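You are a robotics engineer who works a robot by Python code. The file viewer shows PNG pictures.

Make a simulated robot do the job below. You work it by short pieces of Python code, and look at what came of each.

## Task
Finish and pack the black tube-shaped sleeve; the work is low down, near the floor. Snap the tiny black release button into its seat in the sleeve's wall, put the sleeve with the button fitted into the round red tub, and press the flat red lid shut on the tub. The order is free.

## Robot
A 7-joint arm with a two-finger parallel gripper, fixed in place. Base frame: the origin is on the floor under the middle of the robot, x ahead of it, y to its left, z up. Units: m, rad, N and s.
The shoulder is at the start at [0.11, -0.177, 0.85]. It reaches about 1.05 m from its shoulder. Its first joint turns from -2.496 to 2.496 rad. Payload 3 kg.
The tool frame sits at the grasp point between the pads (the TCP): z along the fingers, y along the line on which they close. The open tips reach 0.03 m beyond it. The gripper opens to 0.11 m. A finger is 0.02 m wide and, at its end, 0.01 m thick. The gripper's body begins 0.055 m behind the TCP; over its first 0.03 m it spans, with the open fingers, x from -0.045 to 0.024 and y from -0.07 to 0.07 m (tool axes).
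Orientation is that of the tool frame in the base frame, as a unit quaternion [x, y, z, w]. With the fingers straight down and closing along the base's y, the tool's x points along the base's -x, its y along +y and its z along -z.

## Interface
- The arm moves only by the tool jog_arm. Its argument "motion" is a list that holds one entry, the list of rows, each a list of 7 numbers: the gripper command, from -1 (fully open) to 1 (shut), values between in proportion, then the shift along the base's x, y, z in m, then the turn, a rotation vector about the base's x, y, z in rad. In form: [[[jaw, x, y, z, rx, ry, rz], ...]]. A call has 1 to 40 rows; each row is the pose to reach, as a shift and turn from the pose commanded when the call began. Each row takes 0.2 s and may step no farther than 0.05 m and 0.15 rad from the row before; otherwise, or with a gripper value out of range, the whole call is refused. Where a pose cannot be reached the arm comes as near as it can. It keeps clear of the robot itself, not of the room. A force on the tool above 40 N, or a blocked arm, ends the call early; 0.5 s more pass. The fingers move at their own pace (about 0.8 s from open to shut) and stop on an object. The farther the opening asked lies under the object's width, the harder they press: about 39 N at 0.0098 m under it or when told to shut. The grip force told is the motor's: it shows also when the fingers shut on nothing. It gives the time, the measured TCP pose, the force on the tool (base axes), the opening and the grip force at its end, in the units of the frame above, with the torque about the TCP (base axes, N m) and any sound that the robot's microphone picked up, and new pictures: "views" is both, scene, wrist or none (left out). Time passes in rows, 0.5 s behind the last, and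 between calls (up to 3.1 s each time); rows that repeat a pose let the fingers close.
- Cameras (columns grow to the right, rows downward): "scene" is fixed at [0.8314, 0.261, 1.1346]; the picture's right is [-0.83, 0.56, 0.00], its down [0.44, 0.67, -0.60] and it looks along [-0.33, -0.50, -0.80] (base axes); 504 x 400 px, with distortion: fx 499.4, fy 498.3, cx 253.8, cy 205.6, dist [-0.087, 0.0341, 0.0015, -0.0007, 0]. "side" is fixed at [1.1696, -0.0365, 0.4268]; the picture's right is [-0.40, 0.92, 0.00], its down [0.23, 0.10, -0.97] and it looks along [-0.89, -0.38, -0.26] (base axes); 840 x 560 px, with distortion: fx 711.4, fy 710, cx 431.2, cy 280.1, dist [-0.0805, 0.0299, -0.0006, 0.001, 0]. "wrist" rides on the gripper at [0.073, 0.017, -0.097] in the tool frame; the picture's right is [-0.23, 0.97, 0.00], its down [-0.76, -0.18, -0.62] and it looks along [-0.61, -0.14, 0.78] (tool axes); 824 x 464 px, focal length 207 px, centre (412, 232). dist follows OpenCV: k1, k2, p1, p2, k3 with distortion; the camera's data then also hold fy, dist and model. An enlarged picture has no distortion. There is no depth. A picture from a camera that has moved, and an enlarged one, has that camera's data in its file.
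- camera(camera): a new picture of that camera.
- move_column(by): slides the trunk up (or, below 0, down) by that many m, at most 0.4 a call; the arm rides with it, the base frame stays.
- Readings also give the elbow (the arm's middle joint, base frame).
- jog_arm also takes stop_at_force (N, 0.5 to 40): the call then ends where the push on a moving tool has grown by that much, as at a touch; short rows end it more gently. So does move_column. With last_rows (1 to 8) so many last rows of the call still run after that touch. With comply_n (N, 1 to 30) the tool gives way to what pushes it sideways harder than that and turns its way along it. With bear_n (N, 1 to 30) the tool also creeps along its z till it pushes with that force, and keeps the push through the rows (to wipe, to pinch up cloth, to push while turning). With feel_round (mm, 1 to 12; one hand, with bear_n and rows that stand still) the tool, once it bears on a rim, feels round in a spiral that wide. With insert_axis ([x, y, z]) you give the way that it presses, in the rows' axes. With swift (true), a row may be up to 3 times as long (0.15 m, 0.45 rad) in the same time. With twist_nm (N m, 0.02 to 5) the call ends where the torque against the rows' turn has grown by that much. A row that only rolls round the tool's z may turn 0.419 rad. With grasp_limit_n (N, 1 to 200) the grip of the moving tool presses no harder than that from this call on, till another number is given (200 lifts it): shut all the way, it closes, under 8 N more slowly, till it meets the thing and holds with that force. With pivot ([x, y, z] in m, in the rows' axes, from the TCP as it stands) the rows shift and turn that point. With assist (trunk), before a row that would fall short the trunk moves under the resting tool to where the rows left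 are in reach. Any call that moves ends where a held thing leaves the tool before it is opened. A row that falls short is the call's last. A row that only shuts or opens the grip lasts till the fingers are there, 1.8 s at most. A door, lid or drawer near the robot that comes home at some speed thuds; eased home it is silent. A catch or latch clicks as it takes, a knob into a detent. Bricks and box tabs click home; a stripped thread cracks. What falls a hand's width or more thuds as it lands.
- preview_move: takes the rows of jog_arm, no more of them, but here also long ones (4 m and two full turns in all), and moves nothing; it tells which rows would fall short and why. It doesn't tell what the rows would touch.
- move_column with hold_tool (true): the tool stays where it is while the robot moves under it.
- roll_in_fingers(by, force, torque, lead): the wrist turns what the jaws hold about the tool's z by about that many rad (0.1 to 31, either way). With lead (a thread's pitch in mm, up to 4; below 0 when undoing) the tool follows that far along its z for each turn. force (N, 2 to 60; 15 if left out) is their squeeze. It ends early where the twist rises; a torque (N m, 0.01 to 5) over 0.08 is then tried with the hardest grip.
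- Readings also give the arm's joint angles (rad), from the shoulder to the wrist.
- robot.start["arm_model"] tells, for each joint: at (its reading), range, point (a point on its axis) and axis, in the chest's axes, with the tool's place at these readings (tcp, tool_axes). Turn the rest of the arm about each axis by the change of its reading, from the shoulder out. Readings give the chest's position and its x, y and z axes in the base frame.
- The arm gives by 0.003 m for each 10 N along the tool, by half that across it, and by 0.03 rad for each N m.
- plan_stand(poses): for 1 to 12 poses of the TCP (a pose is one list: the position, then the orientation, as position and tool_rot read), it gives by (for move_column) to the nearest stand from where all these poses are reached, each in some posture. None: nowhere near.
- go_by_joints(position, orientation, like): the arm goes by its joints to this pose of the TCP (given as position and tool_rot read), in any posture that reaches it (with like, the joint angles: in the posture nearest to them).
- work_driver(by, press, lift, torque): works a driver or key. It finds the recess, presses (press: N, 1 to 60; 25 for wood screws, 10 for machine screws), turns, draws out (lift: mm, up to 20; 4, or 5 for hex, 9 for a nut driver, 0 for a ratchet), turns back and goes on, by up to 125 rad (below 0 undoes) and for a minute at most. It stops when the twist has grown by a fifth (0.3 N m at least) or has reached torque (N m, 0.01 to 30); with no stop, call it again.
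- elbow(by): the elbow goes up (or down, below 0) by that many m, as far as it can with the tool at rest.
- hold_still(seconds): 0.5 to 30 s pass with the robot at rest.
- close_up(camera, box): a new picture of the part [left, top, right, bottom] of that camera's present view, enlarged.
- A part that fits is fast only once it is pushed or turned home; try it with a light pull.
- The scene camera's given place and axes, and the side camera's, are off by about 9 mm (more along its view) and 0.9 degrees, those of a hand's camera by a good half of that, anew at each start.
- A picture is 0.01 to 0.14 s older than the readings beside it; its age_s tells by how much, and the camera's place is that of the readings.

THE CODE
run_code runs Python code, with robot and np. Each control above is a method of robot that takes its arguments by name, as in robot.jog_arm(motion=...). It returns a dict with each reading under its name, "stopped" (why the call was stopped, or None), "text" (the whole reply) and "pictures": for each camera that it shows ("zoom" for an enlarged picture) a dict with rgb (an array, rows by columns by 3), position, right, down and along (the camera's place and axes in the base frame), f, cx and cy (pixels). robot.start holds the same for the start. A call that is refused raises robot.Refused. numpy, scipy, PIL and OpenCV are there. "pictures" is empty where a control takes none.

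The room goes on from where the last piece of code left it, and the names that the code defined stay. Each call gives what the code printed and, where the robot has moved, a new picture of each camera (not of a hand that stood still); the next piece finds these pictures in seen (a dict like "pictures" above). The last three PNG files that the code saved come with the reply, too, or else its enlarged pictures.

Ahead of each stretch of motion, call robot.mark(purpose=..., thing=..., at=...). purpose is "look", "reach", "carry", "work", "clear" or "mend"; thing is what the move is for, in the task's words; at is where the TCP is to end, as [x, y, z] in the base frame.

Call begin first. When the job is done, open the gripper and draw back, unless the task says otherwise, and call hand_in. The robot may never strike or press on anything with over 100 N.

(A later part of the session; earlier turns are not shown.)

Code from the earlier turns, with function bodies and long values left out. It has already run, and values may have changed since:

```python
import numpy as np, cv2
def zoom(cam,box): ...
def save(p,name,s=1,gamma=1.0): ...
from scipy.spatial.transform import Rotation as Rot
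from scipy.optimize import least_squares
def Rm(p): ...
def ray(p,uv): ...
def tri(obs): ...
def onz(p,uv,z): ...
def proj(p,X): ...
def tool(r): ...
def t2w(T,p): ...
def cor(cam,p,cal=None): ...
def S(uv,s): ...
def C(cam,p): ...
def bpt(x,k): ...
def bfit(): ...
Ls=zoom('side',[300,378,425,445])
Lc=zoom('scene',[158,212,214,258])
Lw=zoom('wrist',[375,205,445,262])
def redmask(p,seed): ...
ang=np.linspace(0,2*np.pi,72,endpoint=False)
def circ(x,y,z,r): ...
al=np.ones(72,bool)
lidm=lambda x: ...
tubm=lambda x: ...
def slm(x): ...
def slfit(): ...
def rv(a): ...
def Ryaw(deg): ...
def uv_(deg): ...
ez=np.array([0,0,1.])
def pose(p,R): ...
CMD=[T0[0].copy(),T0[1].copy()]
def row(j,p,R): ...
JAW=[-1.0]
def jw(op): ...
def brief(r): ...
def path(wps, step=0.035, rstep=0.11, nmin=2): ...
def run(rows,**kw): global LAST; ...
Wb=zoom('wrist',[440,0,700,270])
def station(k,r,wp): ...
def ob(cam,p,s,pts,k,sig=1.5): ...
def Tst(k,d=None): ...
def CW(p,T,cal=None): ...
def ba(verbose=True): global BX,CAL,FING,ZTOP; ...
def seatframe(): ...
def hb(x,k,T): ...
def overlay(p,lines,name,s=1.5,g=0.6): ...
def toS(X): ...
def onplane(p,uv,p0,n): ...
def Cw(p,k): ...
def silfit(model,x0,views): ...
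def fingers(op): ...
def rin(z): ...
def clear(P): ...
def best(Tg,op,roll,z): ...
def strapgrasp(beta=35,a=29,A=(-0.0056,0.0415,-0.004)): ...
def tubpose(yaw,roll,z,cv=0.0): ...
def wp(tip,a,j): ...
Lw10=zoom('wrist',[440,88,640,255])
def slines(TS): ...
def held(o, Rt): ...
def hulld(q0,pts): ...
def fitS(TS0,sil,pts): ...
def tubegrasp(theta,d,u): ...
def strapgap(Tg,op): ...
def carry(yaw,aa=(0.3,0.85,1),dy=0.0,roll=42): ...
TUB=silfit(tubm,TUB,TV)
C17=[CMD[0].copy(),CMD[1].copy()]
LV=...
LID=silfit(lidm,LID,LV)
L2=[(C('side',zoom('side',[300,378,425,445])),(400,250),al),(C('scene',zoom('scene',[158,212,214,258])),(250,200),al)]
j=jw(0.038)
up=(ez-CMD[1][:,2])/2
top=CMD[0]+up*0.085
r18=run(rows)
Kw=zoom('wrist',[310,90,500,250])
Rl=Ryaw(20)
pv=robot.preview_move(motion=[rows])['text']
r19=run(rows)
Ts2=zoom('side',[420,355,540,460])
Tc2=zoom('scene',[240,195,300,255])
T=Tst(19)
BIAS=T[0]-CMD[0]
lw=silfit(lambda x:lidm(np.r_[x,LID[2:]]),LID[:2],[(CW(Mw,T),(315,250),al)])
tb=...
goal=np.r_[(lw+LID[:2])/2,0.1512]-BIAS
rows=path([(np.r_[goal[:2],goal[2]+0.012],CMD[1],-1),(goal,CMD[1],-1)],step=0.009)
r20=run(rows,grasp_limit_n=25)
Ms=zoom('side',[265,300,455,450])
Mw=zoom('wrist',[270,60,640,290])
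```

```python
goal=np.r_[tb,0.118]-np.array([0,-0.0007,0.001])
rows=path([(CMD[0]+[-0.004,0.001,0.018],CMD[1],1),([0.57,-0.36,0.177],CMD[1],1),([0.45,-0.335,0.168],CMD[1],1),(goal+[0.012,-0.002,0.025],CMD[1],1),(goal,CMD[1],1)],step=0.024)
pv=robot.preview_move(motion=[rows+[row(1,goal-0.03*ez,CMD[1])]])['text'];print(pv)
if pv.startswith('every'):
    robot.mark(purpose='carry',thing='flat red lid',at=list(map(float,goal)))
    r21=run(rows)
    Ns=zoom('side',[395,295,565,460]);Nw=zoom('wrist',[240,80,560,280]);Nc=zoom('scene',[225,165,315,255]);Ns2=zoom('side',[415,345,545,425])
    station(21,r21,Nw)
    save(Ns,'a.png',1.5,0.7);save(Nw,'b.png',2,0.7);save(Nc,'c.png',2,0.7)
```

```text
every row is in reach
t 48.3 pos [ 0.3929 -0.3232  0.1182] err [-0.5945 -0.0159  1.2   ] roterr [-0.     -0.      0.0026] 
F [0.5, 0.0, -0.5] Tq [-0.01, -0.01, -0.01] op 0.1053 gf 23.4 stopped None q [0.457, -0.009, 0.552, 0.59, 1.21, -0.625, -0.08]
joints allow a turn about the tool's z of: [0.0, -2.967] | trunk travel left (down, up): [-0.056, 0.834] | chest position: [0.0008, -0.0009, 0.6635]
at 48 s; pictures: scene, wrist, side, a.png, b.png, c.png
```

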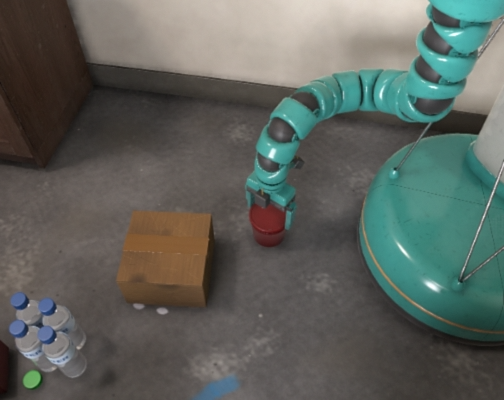

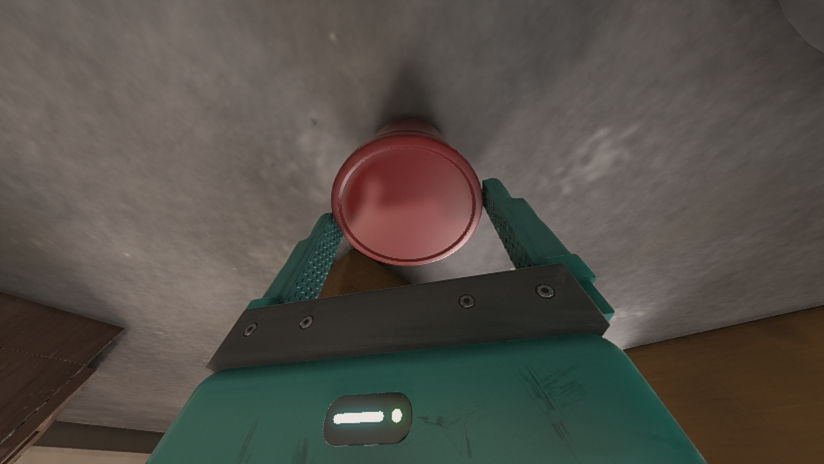

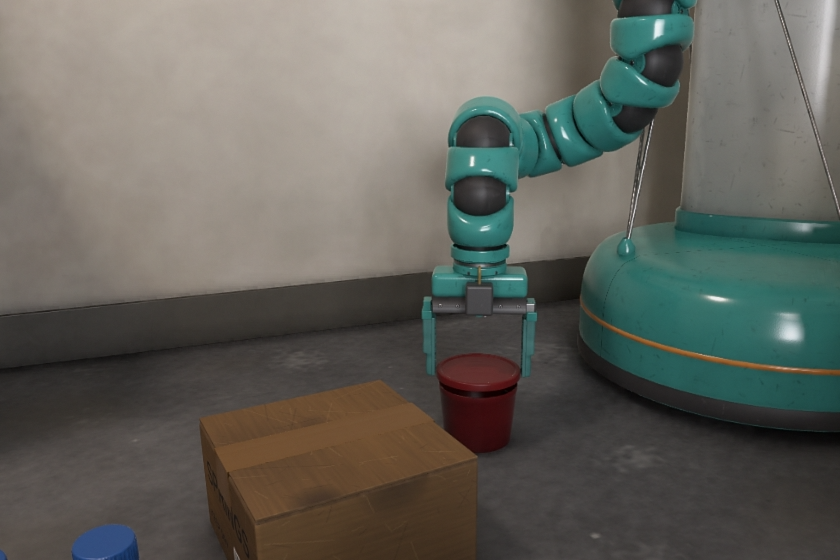

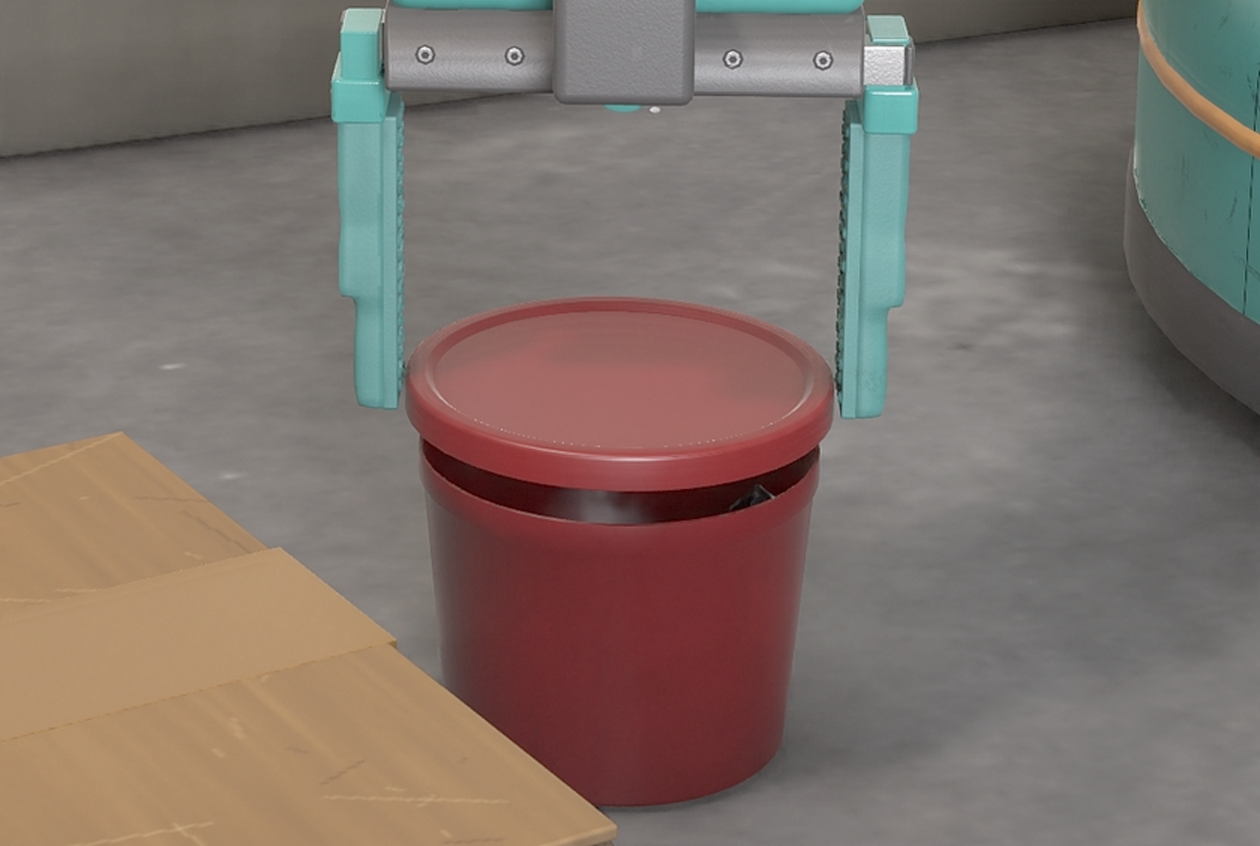

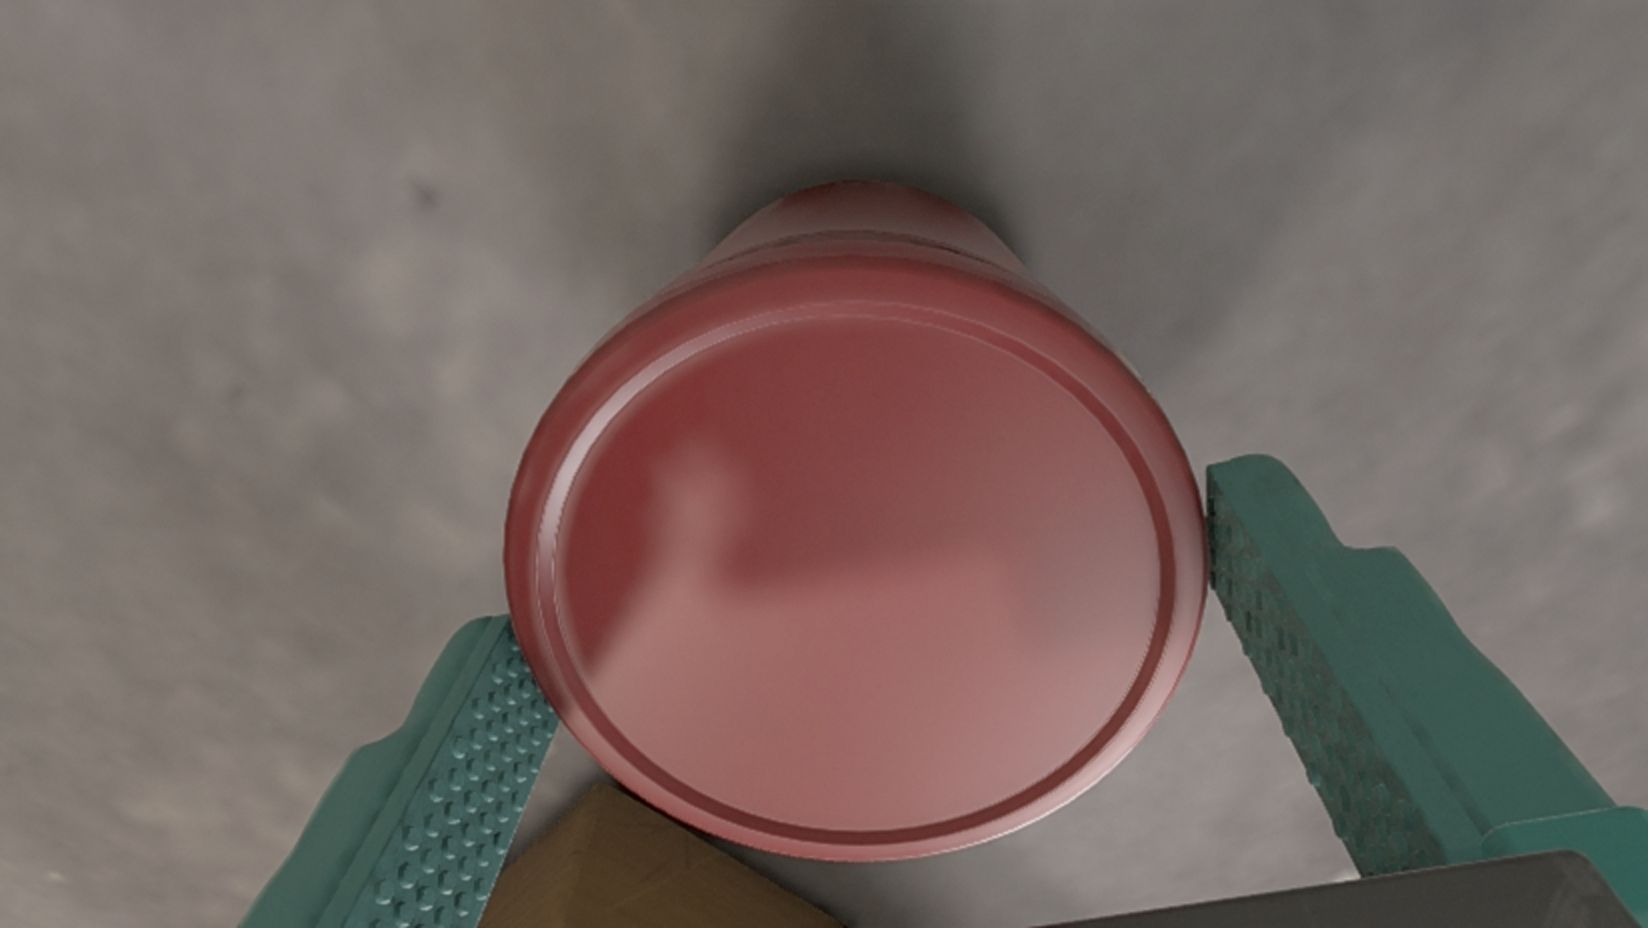

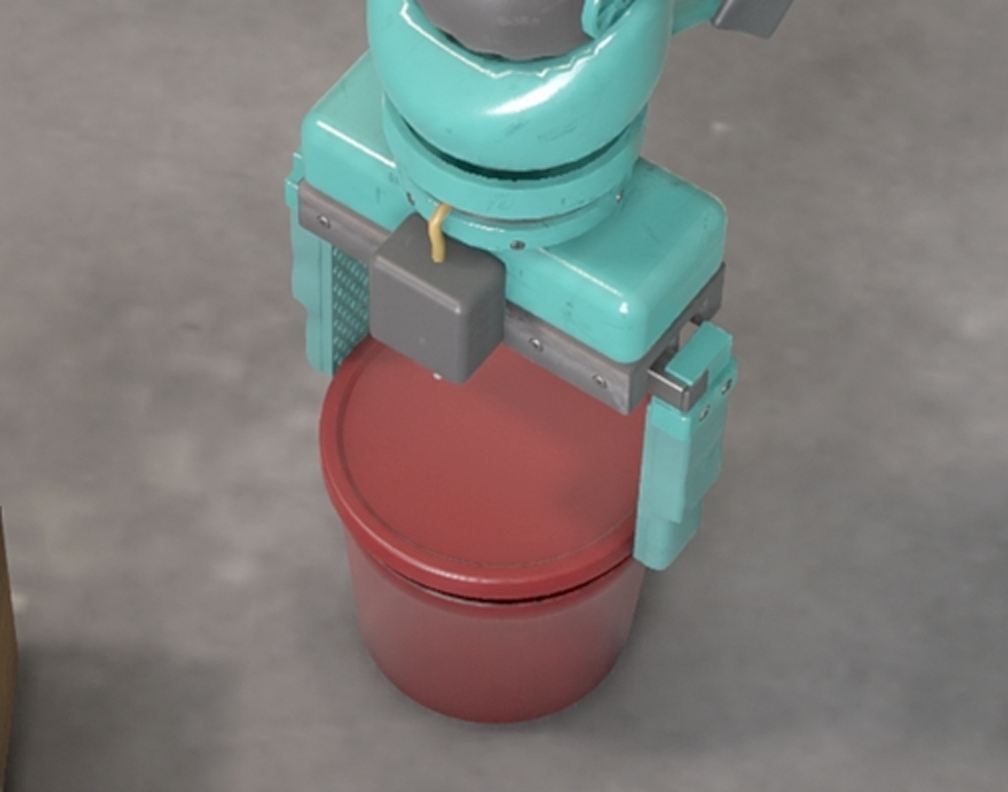

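```python
ob('side',Ns,1.5,{'Tb1':(424,54),'Tb3':(732,59),'Tb4':(823,60),'tip--':(398,409),'tip-+':(842,417)},21,0.8)
ob('scene',Nc,2,{'Tb1':(323,219),'Tb3':(535,343),'Tb4':(599,380),'Fb1':(704,412),'Fb2':(727,386)},21,0.8)
ob('wrist',Nw,2,{'fD':(425,197)},21,1.5)
ba(False);T=Tst(21);BIAS=T[0]-CMD[0];print(T[0],BIAS,Rot.from_matrix(T[1]@CMD[1].T).as_rotvec())
LM=lidm([0,0,0,0.0089,0.0521])
def lidfit(sil,x0):
    def f(x): return np.concatenate([hulld(proj(p,LM@rv([x[3],x[4],0]).T+x[:3]),[S(u,sc) for u in uvs]) for p,sc,uvs in sil]+[x[3:]/0.03])
    o=least_squares(f,x0,x_scale=[.001]*3+[.02]*2);print(o.x,o.fun.round(0));return o.x
ns,nw,nc=C('side',Ns),CW(Nw,T),C('scene',Nc)
LX=lidfit([(ns,1.5,[(405,390),(834,400),(620,296),(620,492),(500,310),(750,318),(500,474),(750,478)]),(nw,2,[(504,545),(1207,560),(860,862),(1050,808),(680,826),(563,722),(1160,698),(550,403)]),(nc,2,[(319,432),(334,378),(500,598),(400,572),(600,574),(345,521)])],np.r_[tb,0.087,0,0])
tl=[(circ(tb[0],tb[1],TUB[3],TUB[5]),(0,255,255)),(circ(tb[0],tb[1],TUB[2],TUB[4]),(0,255,255)),(LM[:240]@rv([LX[3],LX[4],0]).T+LX[:3],(255,255,0))]
overlay(ns,tl,'a.png');overlay(nw,tl,'b.png');overlay(nc,tl,'c.png',2);print(tb)
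```

```text
[ 0.3935 -0.3235  0.1184] [ 0.     -0.0004  0.0014] [ 0.0001 -0.0015  0.0019]
[ 0.3945 -0.3235  0.0867 -0.0147 -0.0122] [-0.  0.  1.  0. -2.  1.  0. -1. -1.  0.  1. -1.  3. -2. -3. -1.  0. -1. -0.  0. -0. -1. -0. -0.]
[ 0.3935 -0.3239]
at 48 s; pictures: a.png, b.png, c.png
```

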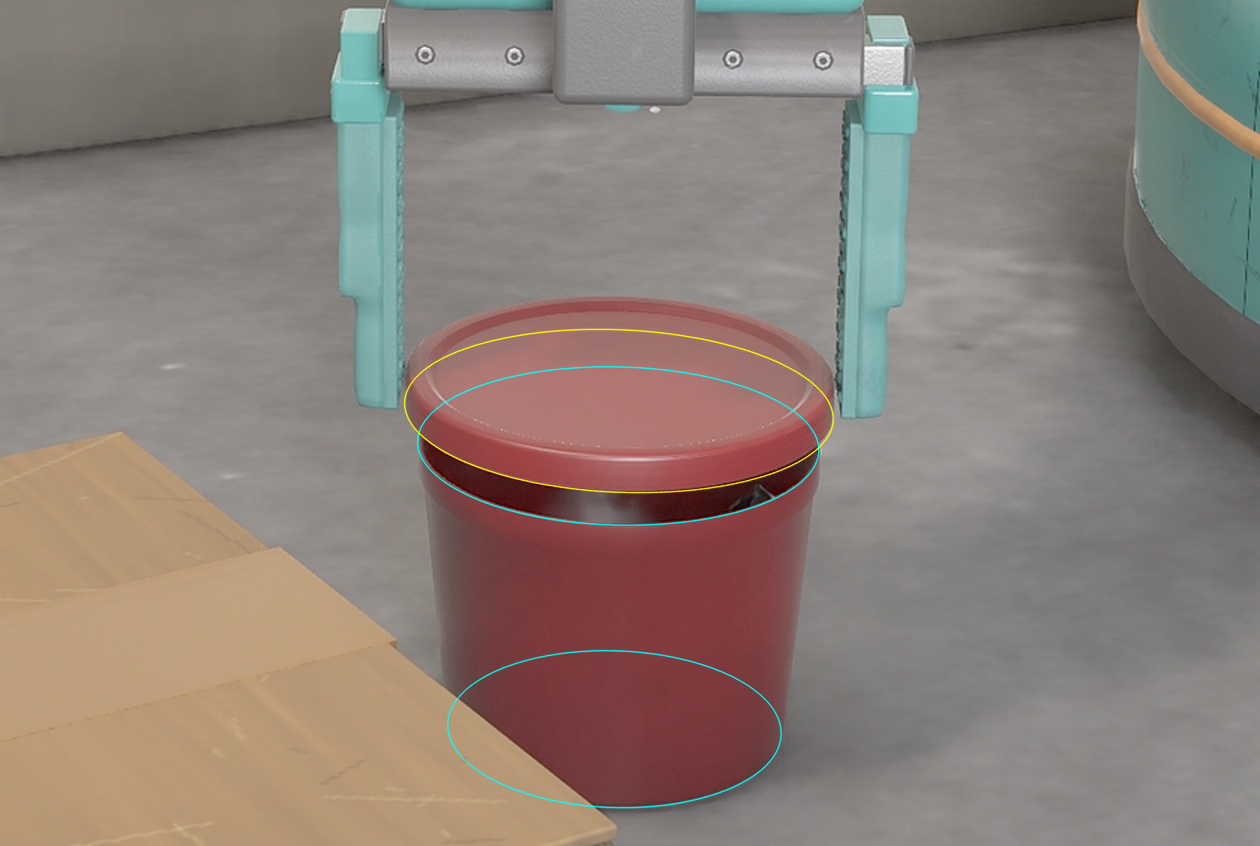

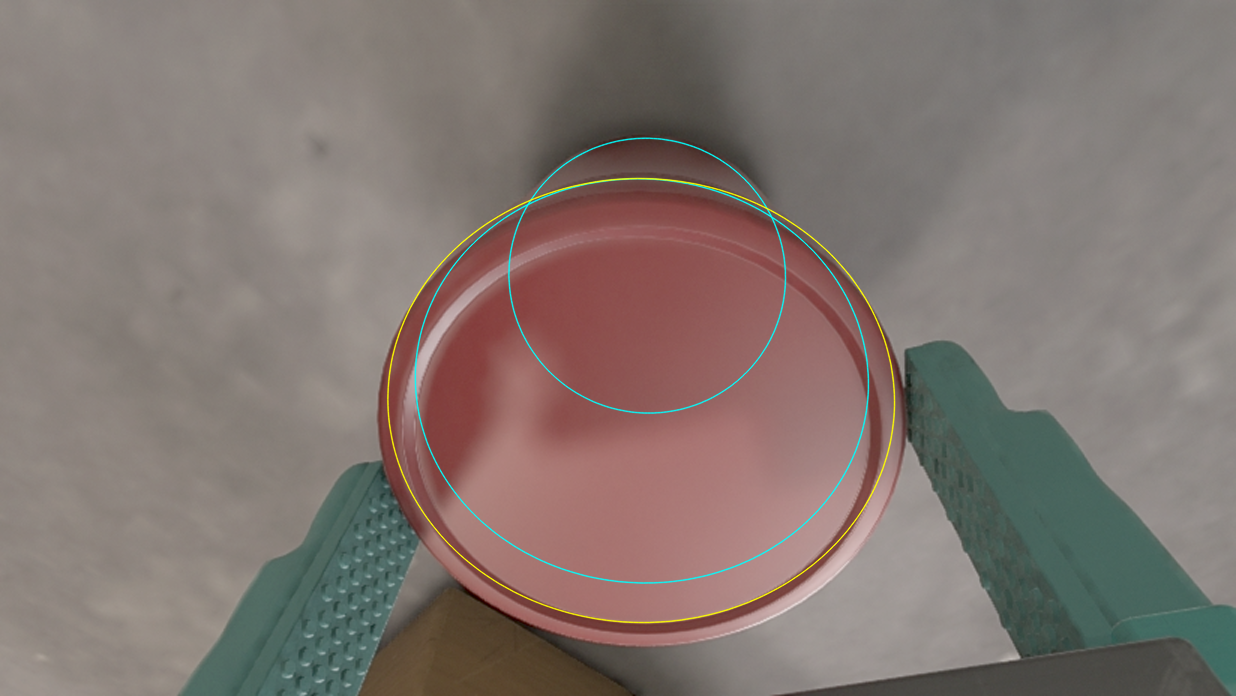

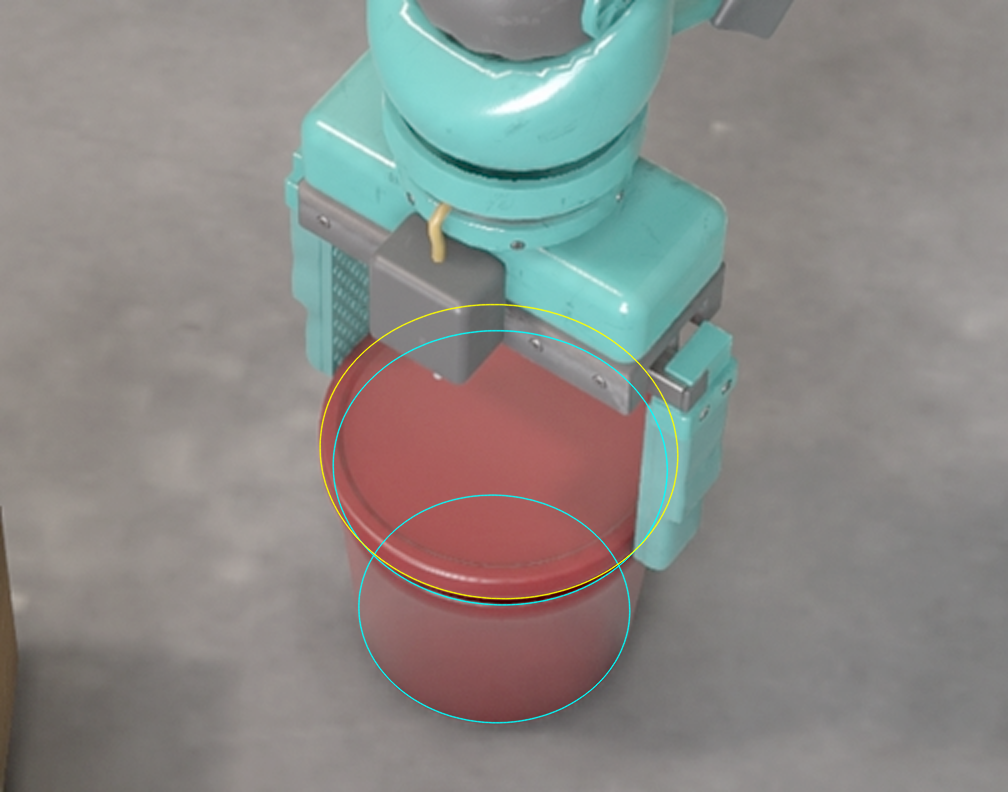

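```python
dR=rv([0.009,0.007,0]);cen=np.array([0.3933,-0.3239,LX[2]])
p1=cen+dR@(T[0]-LX[:3])-BIAS;R1=dR@CMD[1]
robot.mark(purpose='work',thing='flat red lid',at=list(map(float,p1+BIAS-0.017*ez)))
rows=[row(1,p1-ez*z,R1) for z in(0.003,0.007,0.0095,0.0115,0.0135,0.015,0.0165,0.018,0.0195,0.021,0.0225,0.024)]
r22=run(rows,stop_at_force=25,grasp_limit_n=36)
Ns=zoom('side',[395,295,565,460]);Nw=zoom('wrist',[240,80,560,280]);Nc=zoom('scene',[225,165,315,255]);Ns2=zoom('side',[415,345,545,425])
station(22,r22,Nw)
overlay(C('side',Ns2),tl[:1],'a.png');save(Nw,'b.png',2,0.7);save(Nc,'c.png',2,0.7)
```

```text
t 51.5 pos [ 0.3912 -0.3243  0.1025] err [0. 0. 0.] roterr [0. 0. 0.] 
F [-1.6, -1.5, 4.1] Tq [-0.16, -0.08, -0.05] op 0.1053 gf 38.5 stopped stopped in row 12: the force on the tool changed by as much as was asked; the commanded pose now lies on the row's line, as far along as the tool got q [0.408, -0.019, 0.553, 0.572, 1.178, -0.611, -0.098]
joints allow a turn about the tool's z of: [0.0, -2.967] | trunk travel left (down, up): [-0.056, 0.834] | chest position: [0.0007, -0.0008, 0.6633] | heard: snap | stopped in row 12: the force on the tool changed by as much as was asked; the commanded pose now lies on the row's line, as far along as the tool got
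at 52 s; pictures: scene, wrist, side, a.png, b.png, c.png
```

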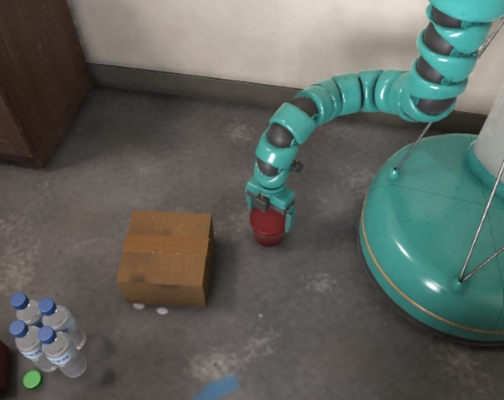

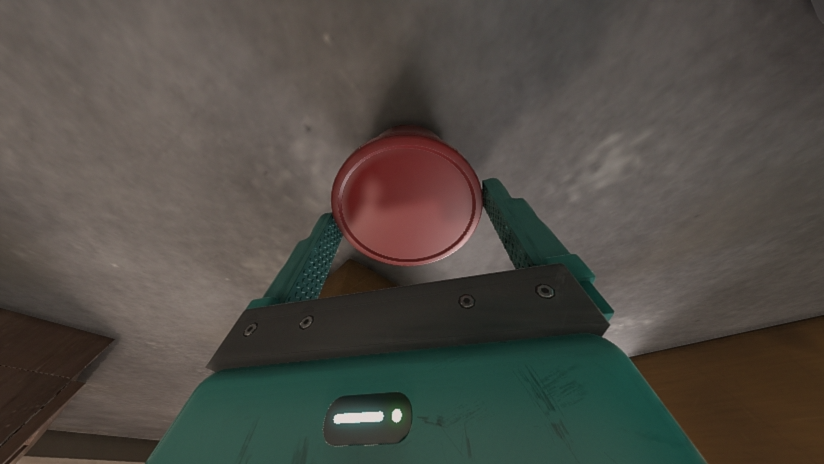

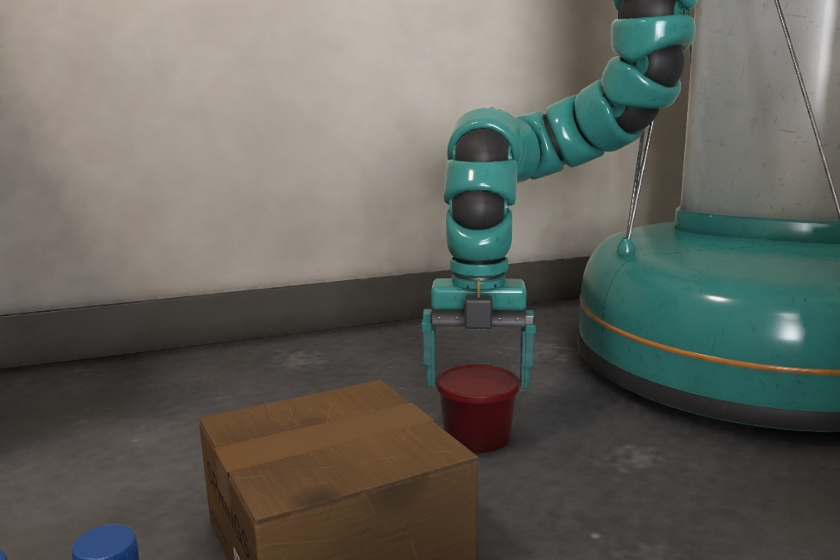

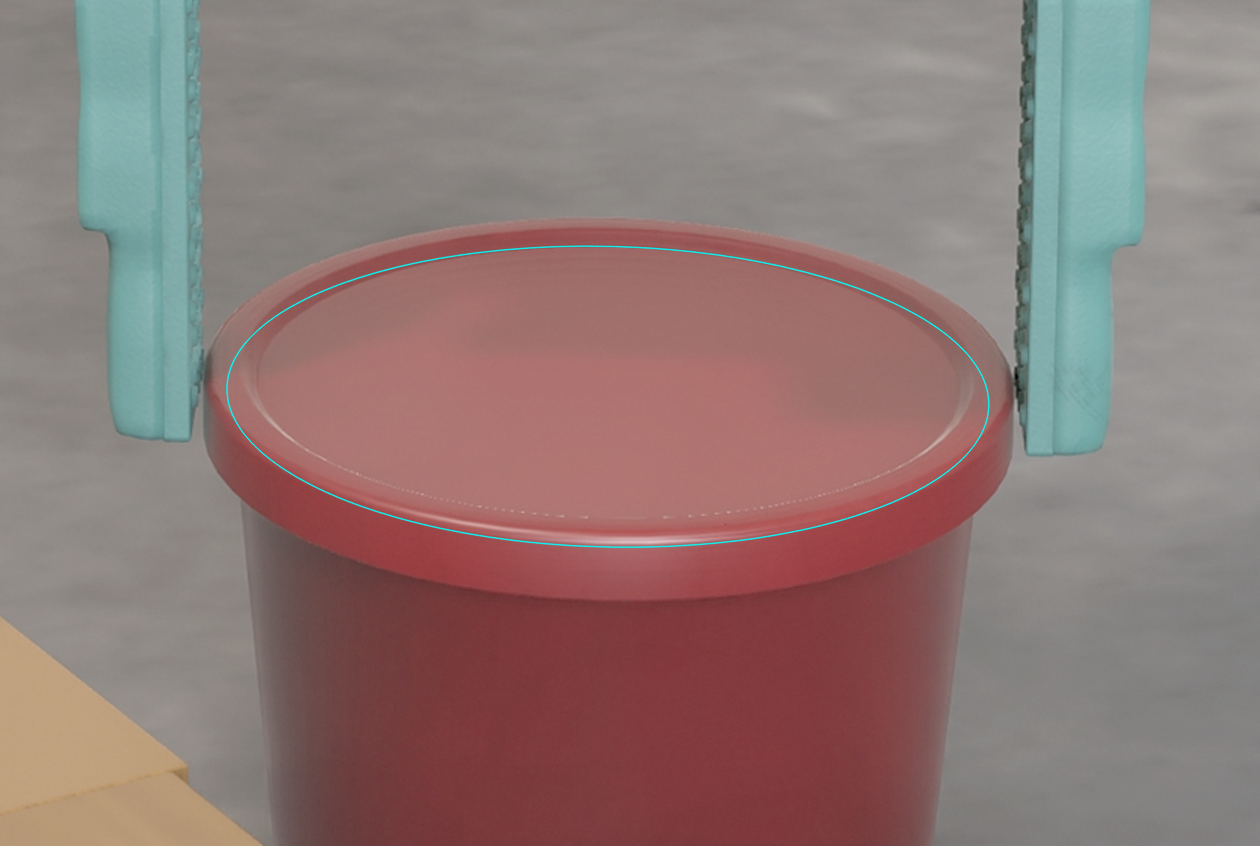

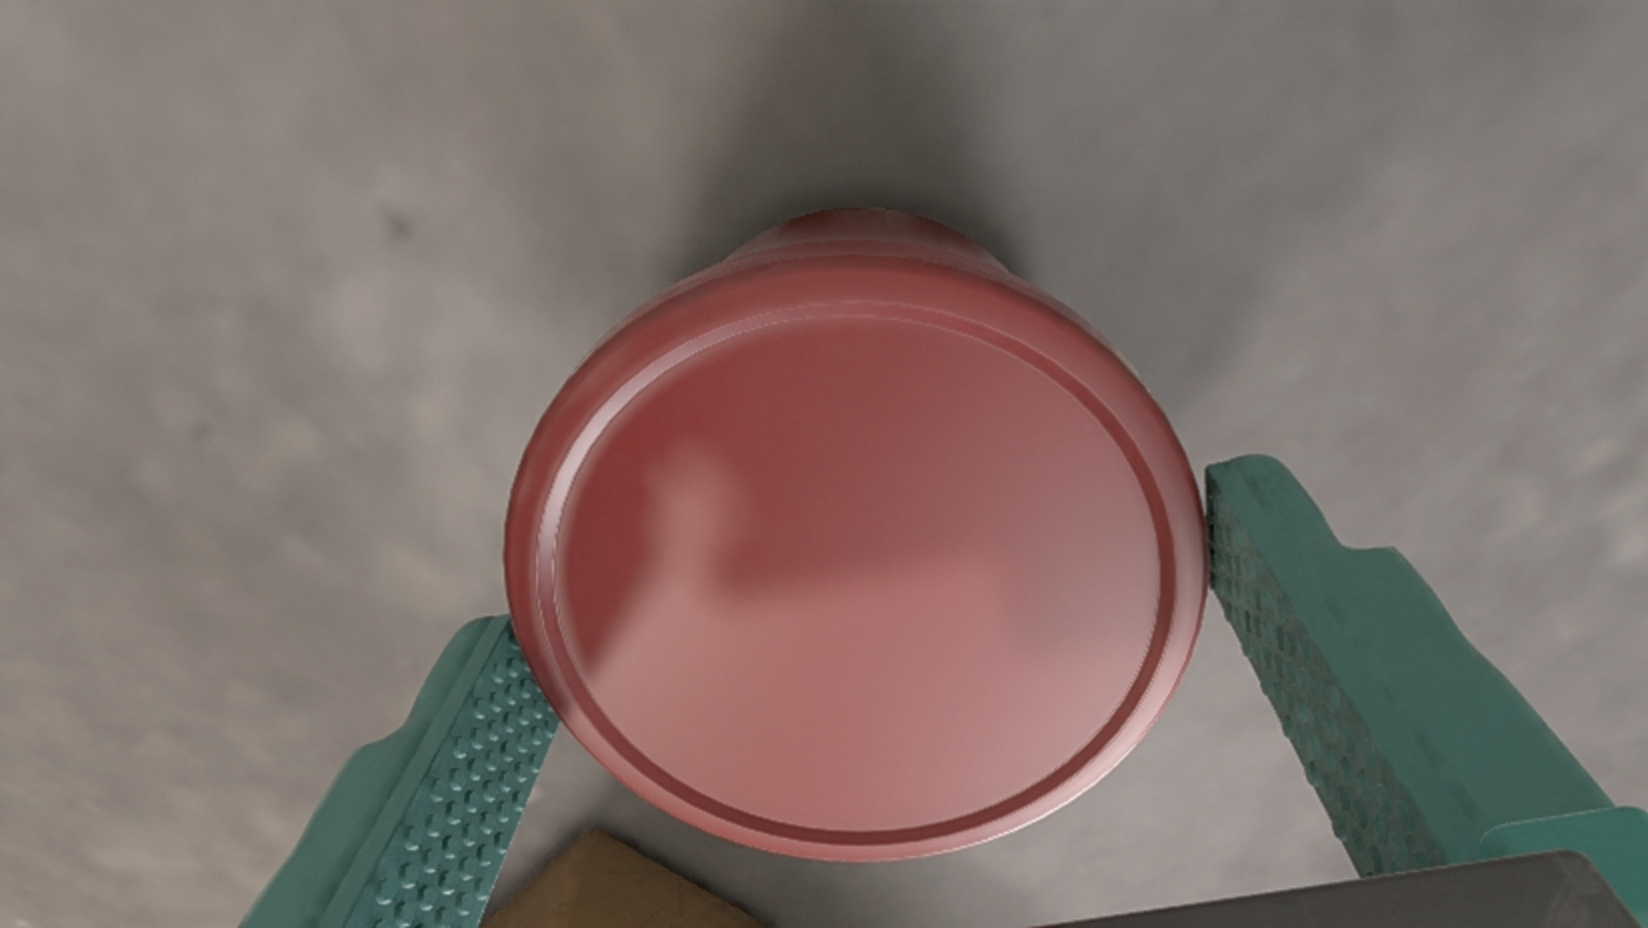

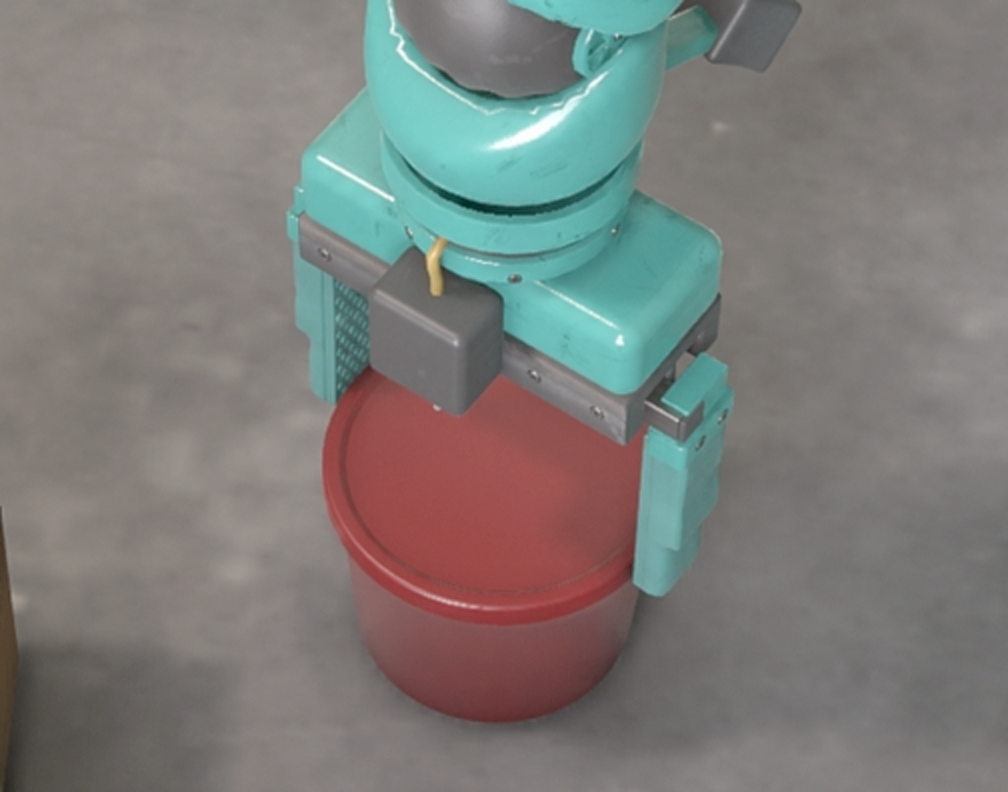

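```python
Pa=zoom('side',[420,355,540,460])
robot.mark(purpose='work',thing='flat red lid',at=list(map(float,CMD[0]+0.004*ez)))
C22=CMD[0].copy()
r23=run([row(1,CMD[0]+ez*z,CMD[1]) for z in(0.0025,0.005)])
Pb=zoom('side',[420,355,540,460])
overlay(C('side',Pa),tl[:2],'a.png',1);overlay(C('side',Pb),tl[:2],'b.png',1)
```

```text
t 52.2 pos [ 0.3924 -0.3235  0.1065] err [ 1.2  0.8 -1. ] roterr [0.0033 0.0046 0.002 ] 
F [-0.4, 0.4, 0.0] Tq [0.02, -0.01, 0.01] op 0.1053 gf 38.4 stopped None q [0.419, -0.016, 0.548, 0.576, 1.185, -0.616, -0.098]
joints allow a turn about the tool's z of: [0.0, -2.967] | trunk travel left (down, up): [-0.056, 0.834] | chest position: [0.0009, -0.0009, 0.6634]
at 52 s; pictures: scene, wrist, side, a.png, b.png
```

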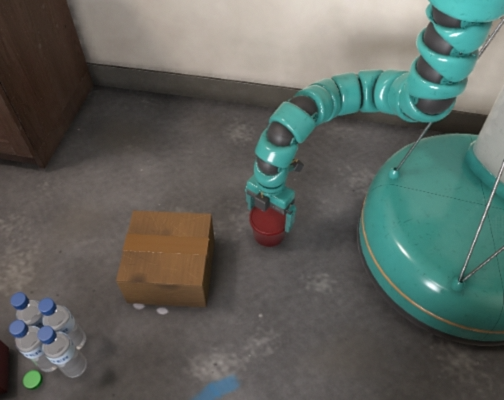

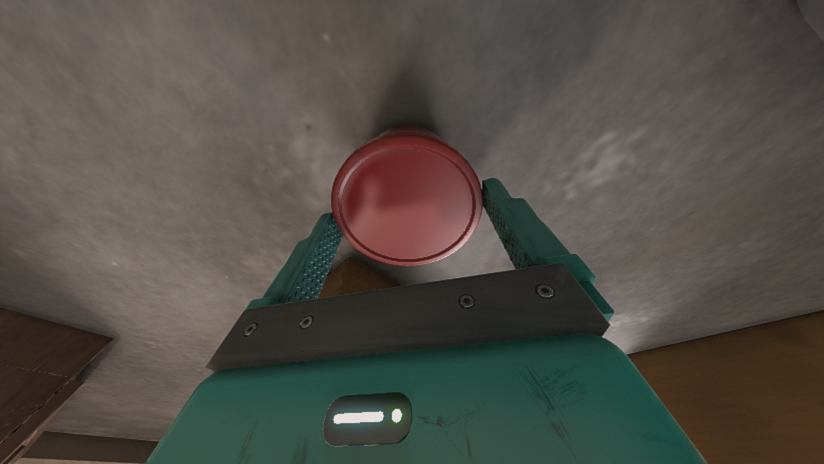

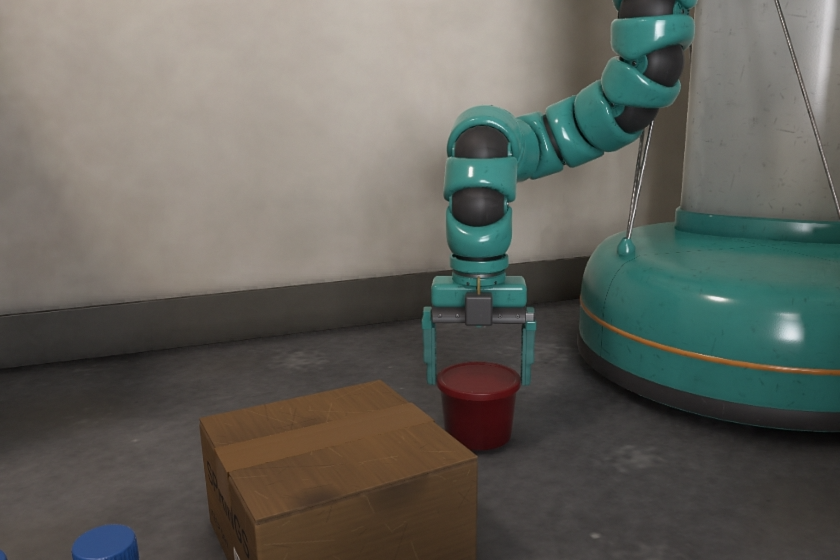

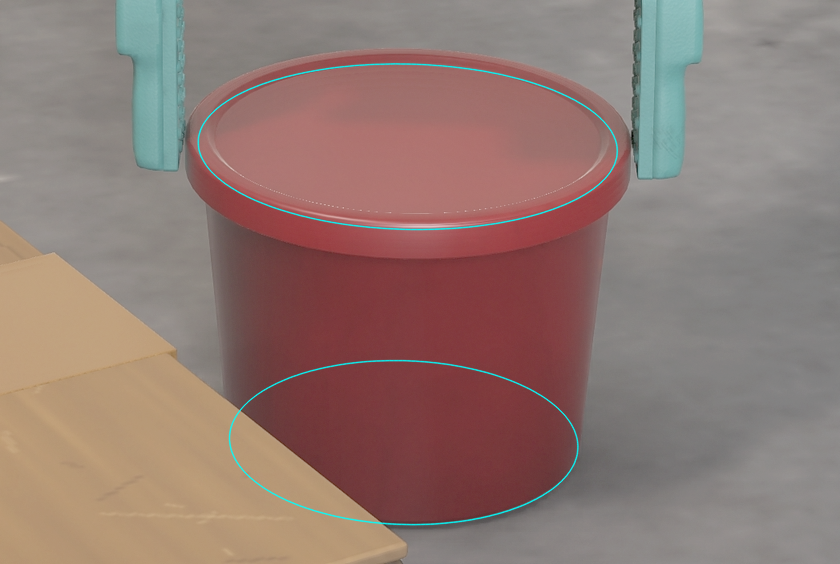

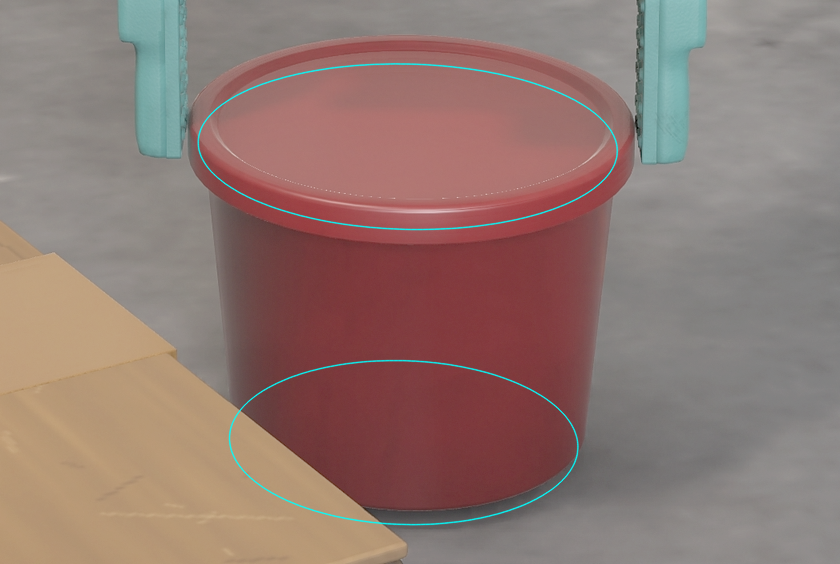

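```python
p=CMD[0]-0.004*ez
robot.mark(purpose='clear',thing='flat red lid',at=list(map(float,p+0.085*ez)))
rows=[row(1,p+0.0015*ez,CMD[1]),row(1,p,CMD[1]),row(-1,p,CMD[1])]+[row(-1,p+z*ez,CMD[1]) for z in(0.005,0.014,0.032,0.055,0.075,0.085)]
pv=robot.preview_move(motion=[rows])['text'];print(pv)
if pv.startswith('every'):
    r24=run(rows)
    Pc=zoom('side',[420,355,540,460]);Pd=zoom('scene',[235,185,305,255]);Pe=zoom('wrist',[320,50,490,190])
    overlay(C('side',Pc),tl[:2],'a.png',1.5);save(Pd,'b.png',1.5,0.7);save(Pe,'c.png',1,0.7)
```

```text
every row is in reach
t 54.8 pos [ 0.3921 -0.3237  0.1879] err [ 0.9  0.6 -0.6] roterr [ 0.0032  0.0046 -0.002 ] 
F [-0.1, -0.4, 0.1] Tq [0.02, 0.01, -0.04] op 0.1098 gf 0.1 stopped None q [0.604, 0.056, 0.581, 0.634, 1.487, -0.668, 0.033]
joints allow a turn about the tool's z of: [2.967, -2.967] | trunk travel left (down, up): [-0.056, 0.834] | chest position: [0.0004, -0.0018, 0.6638]
at 55 s; pictures: scene, wrist, side, a.png, b.png, c.png
```

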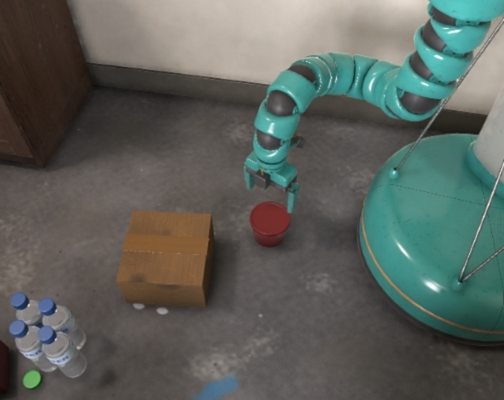

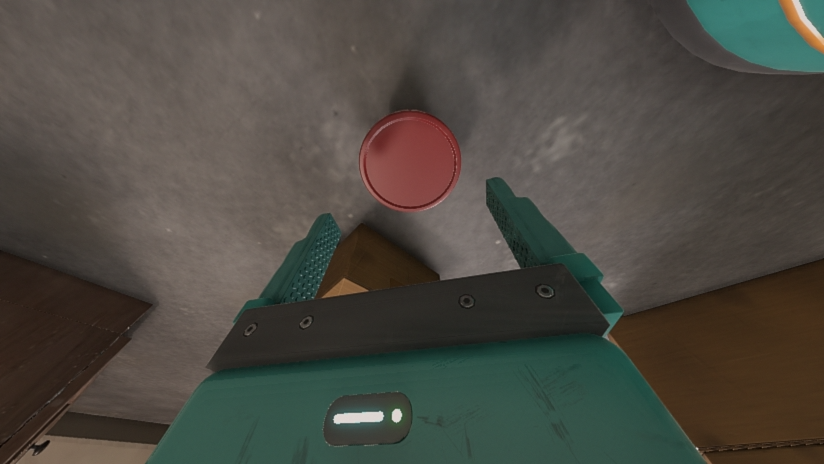

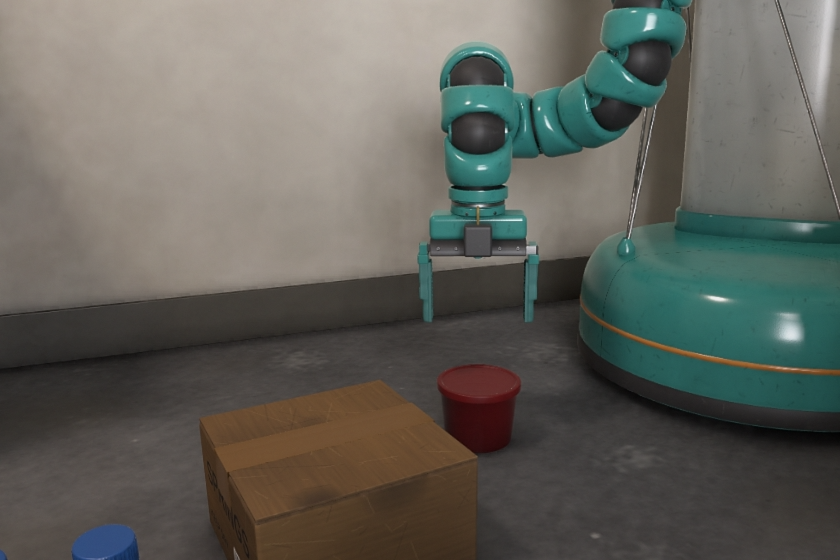

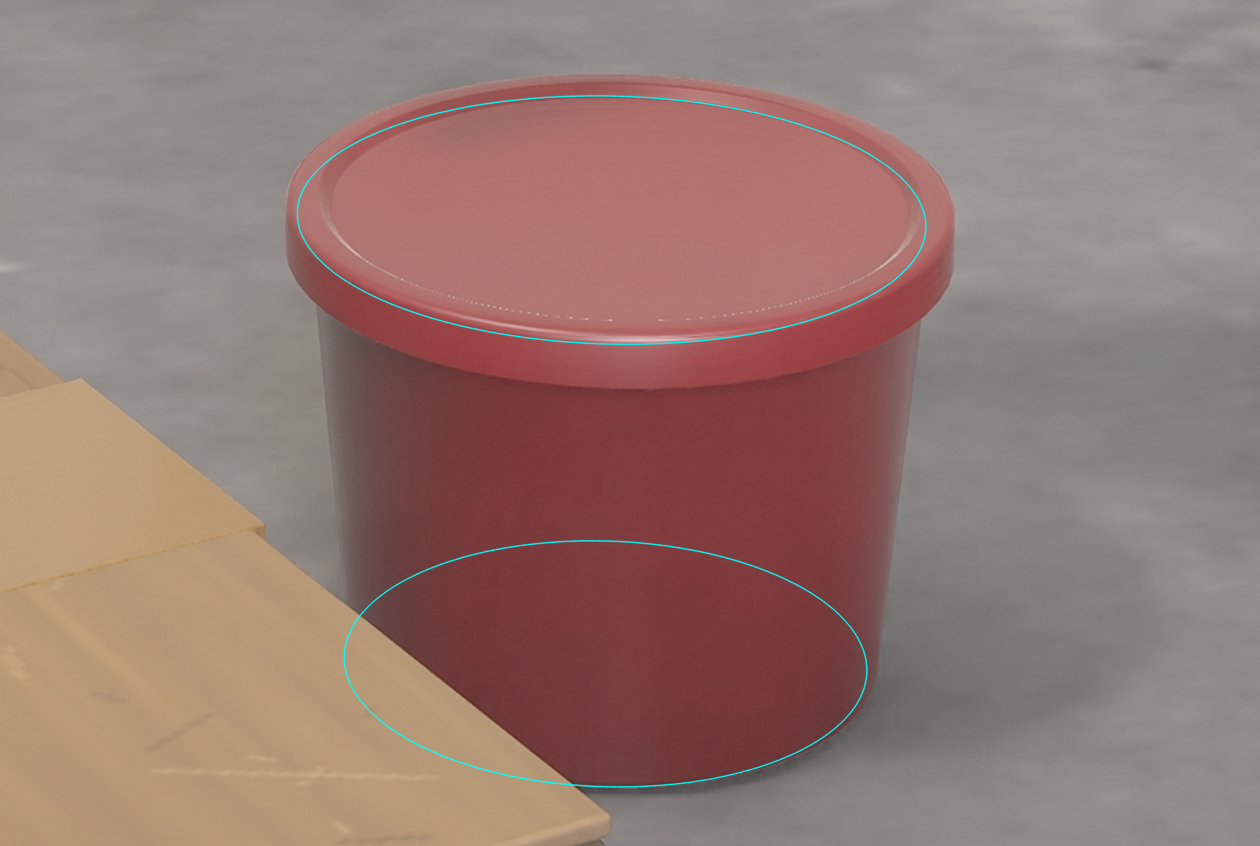

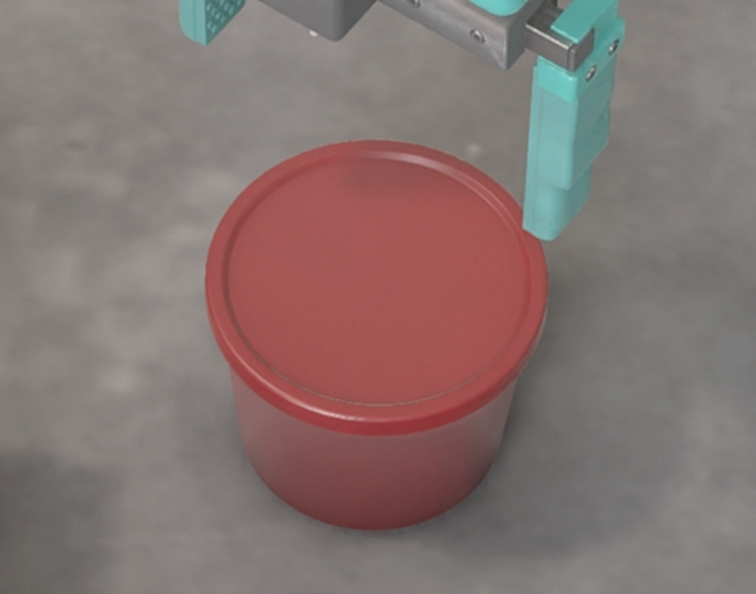

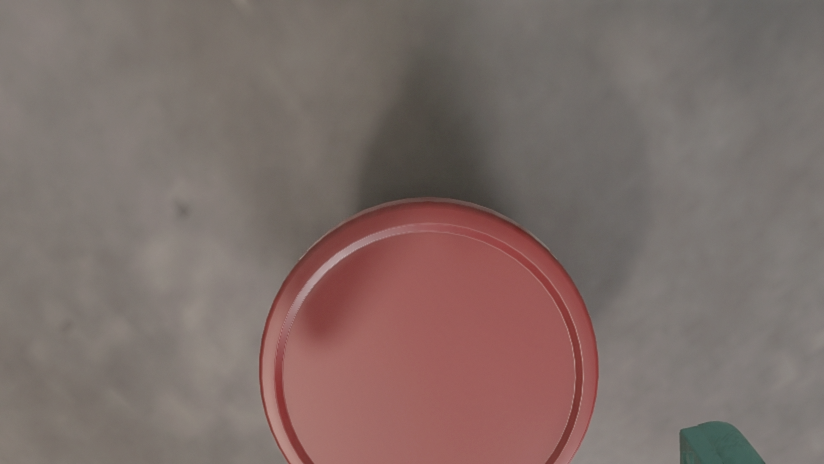

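Request:
hand_in()

```text
Handed in.
```

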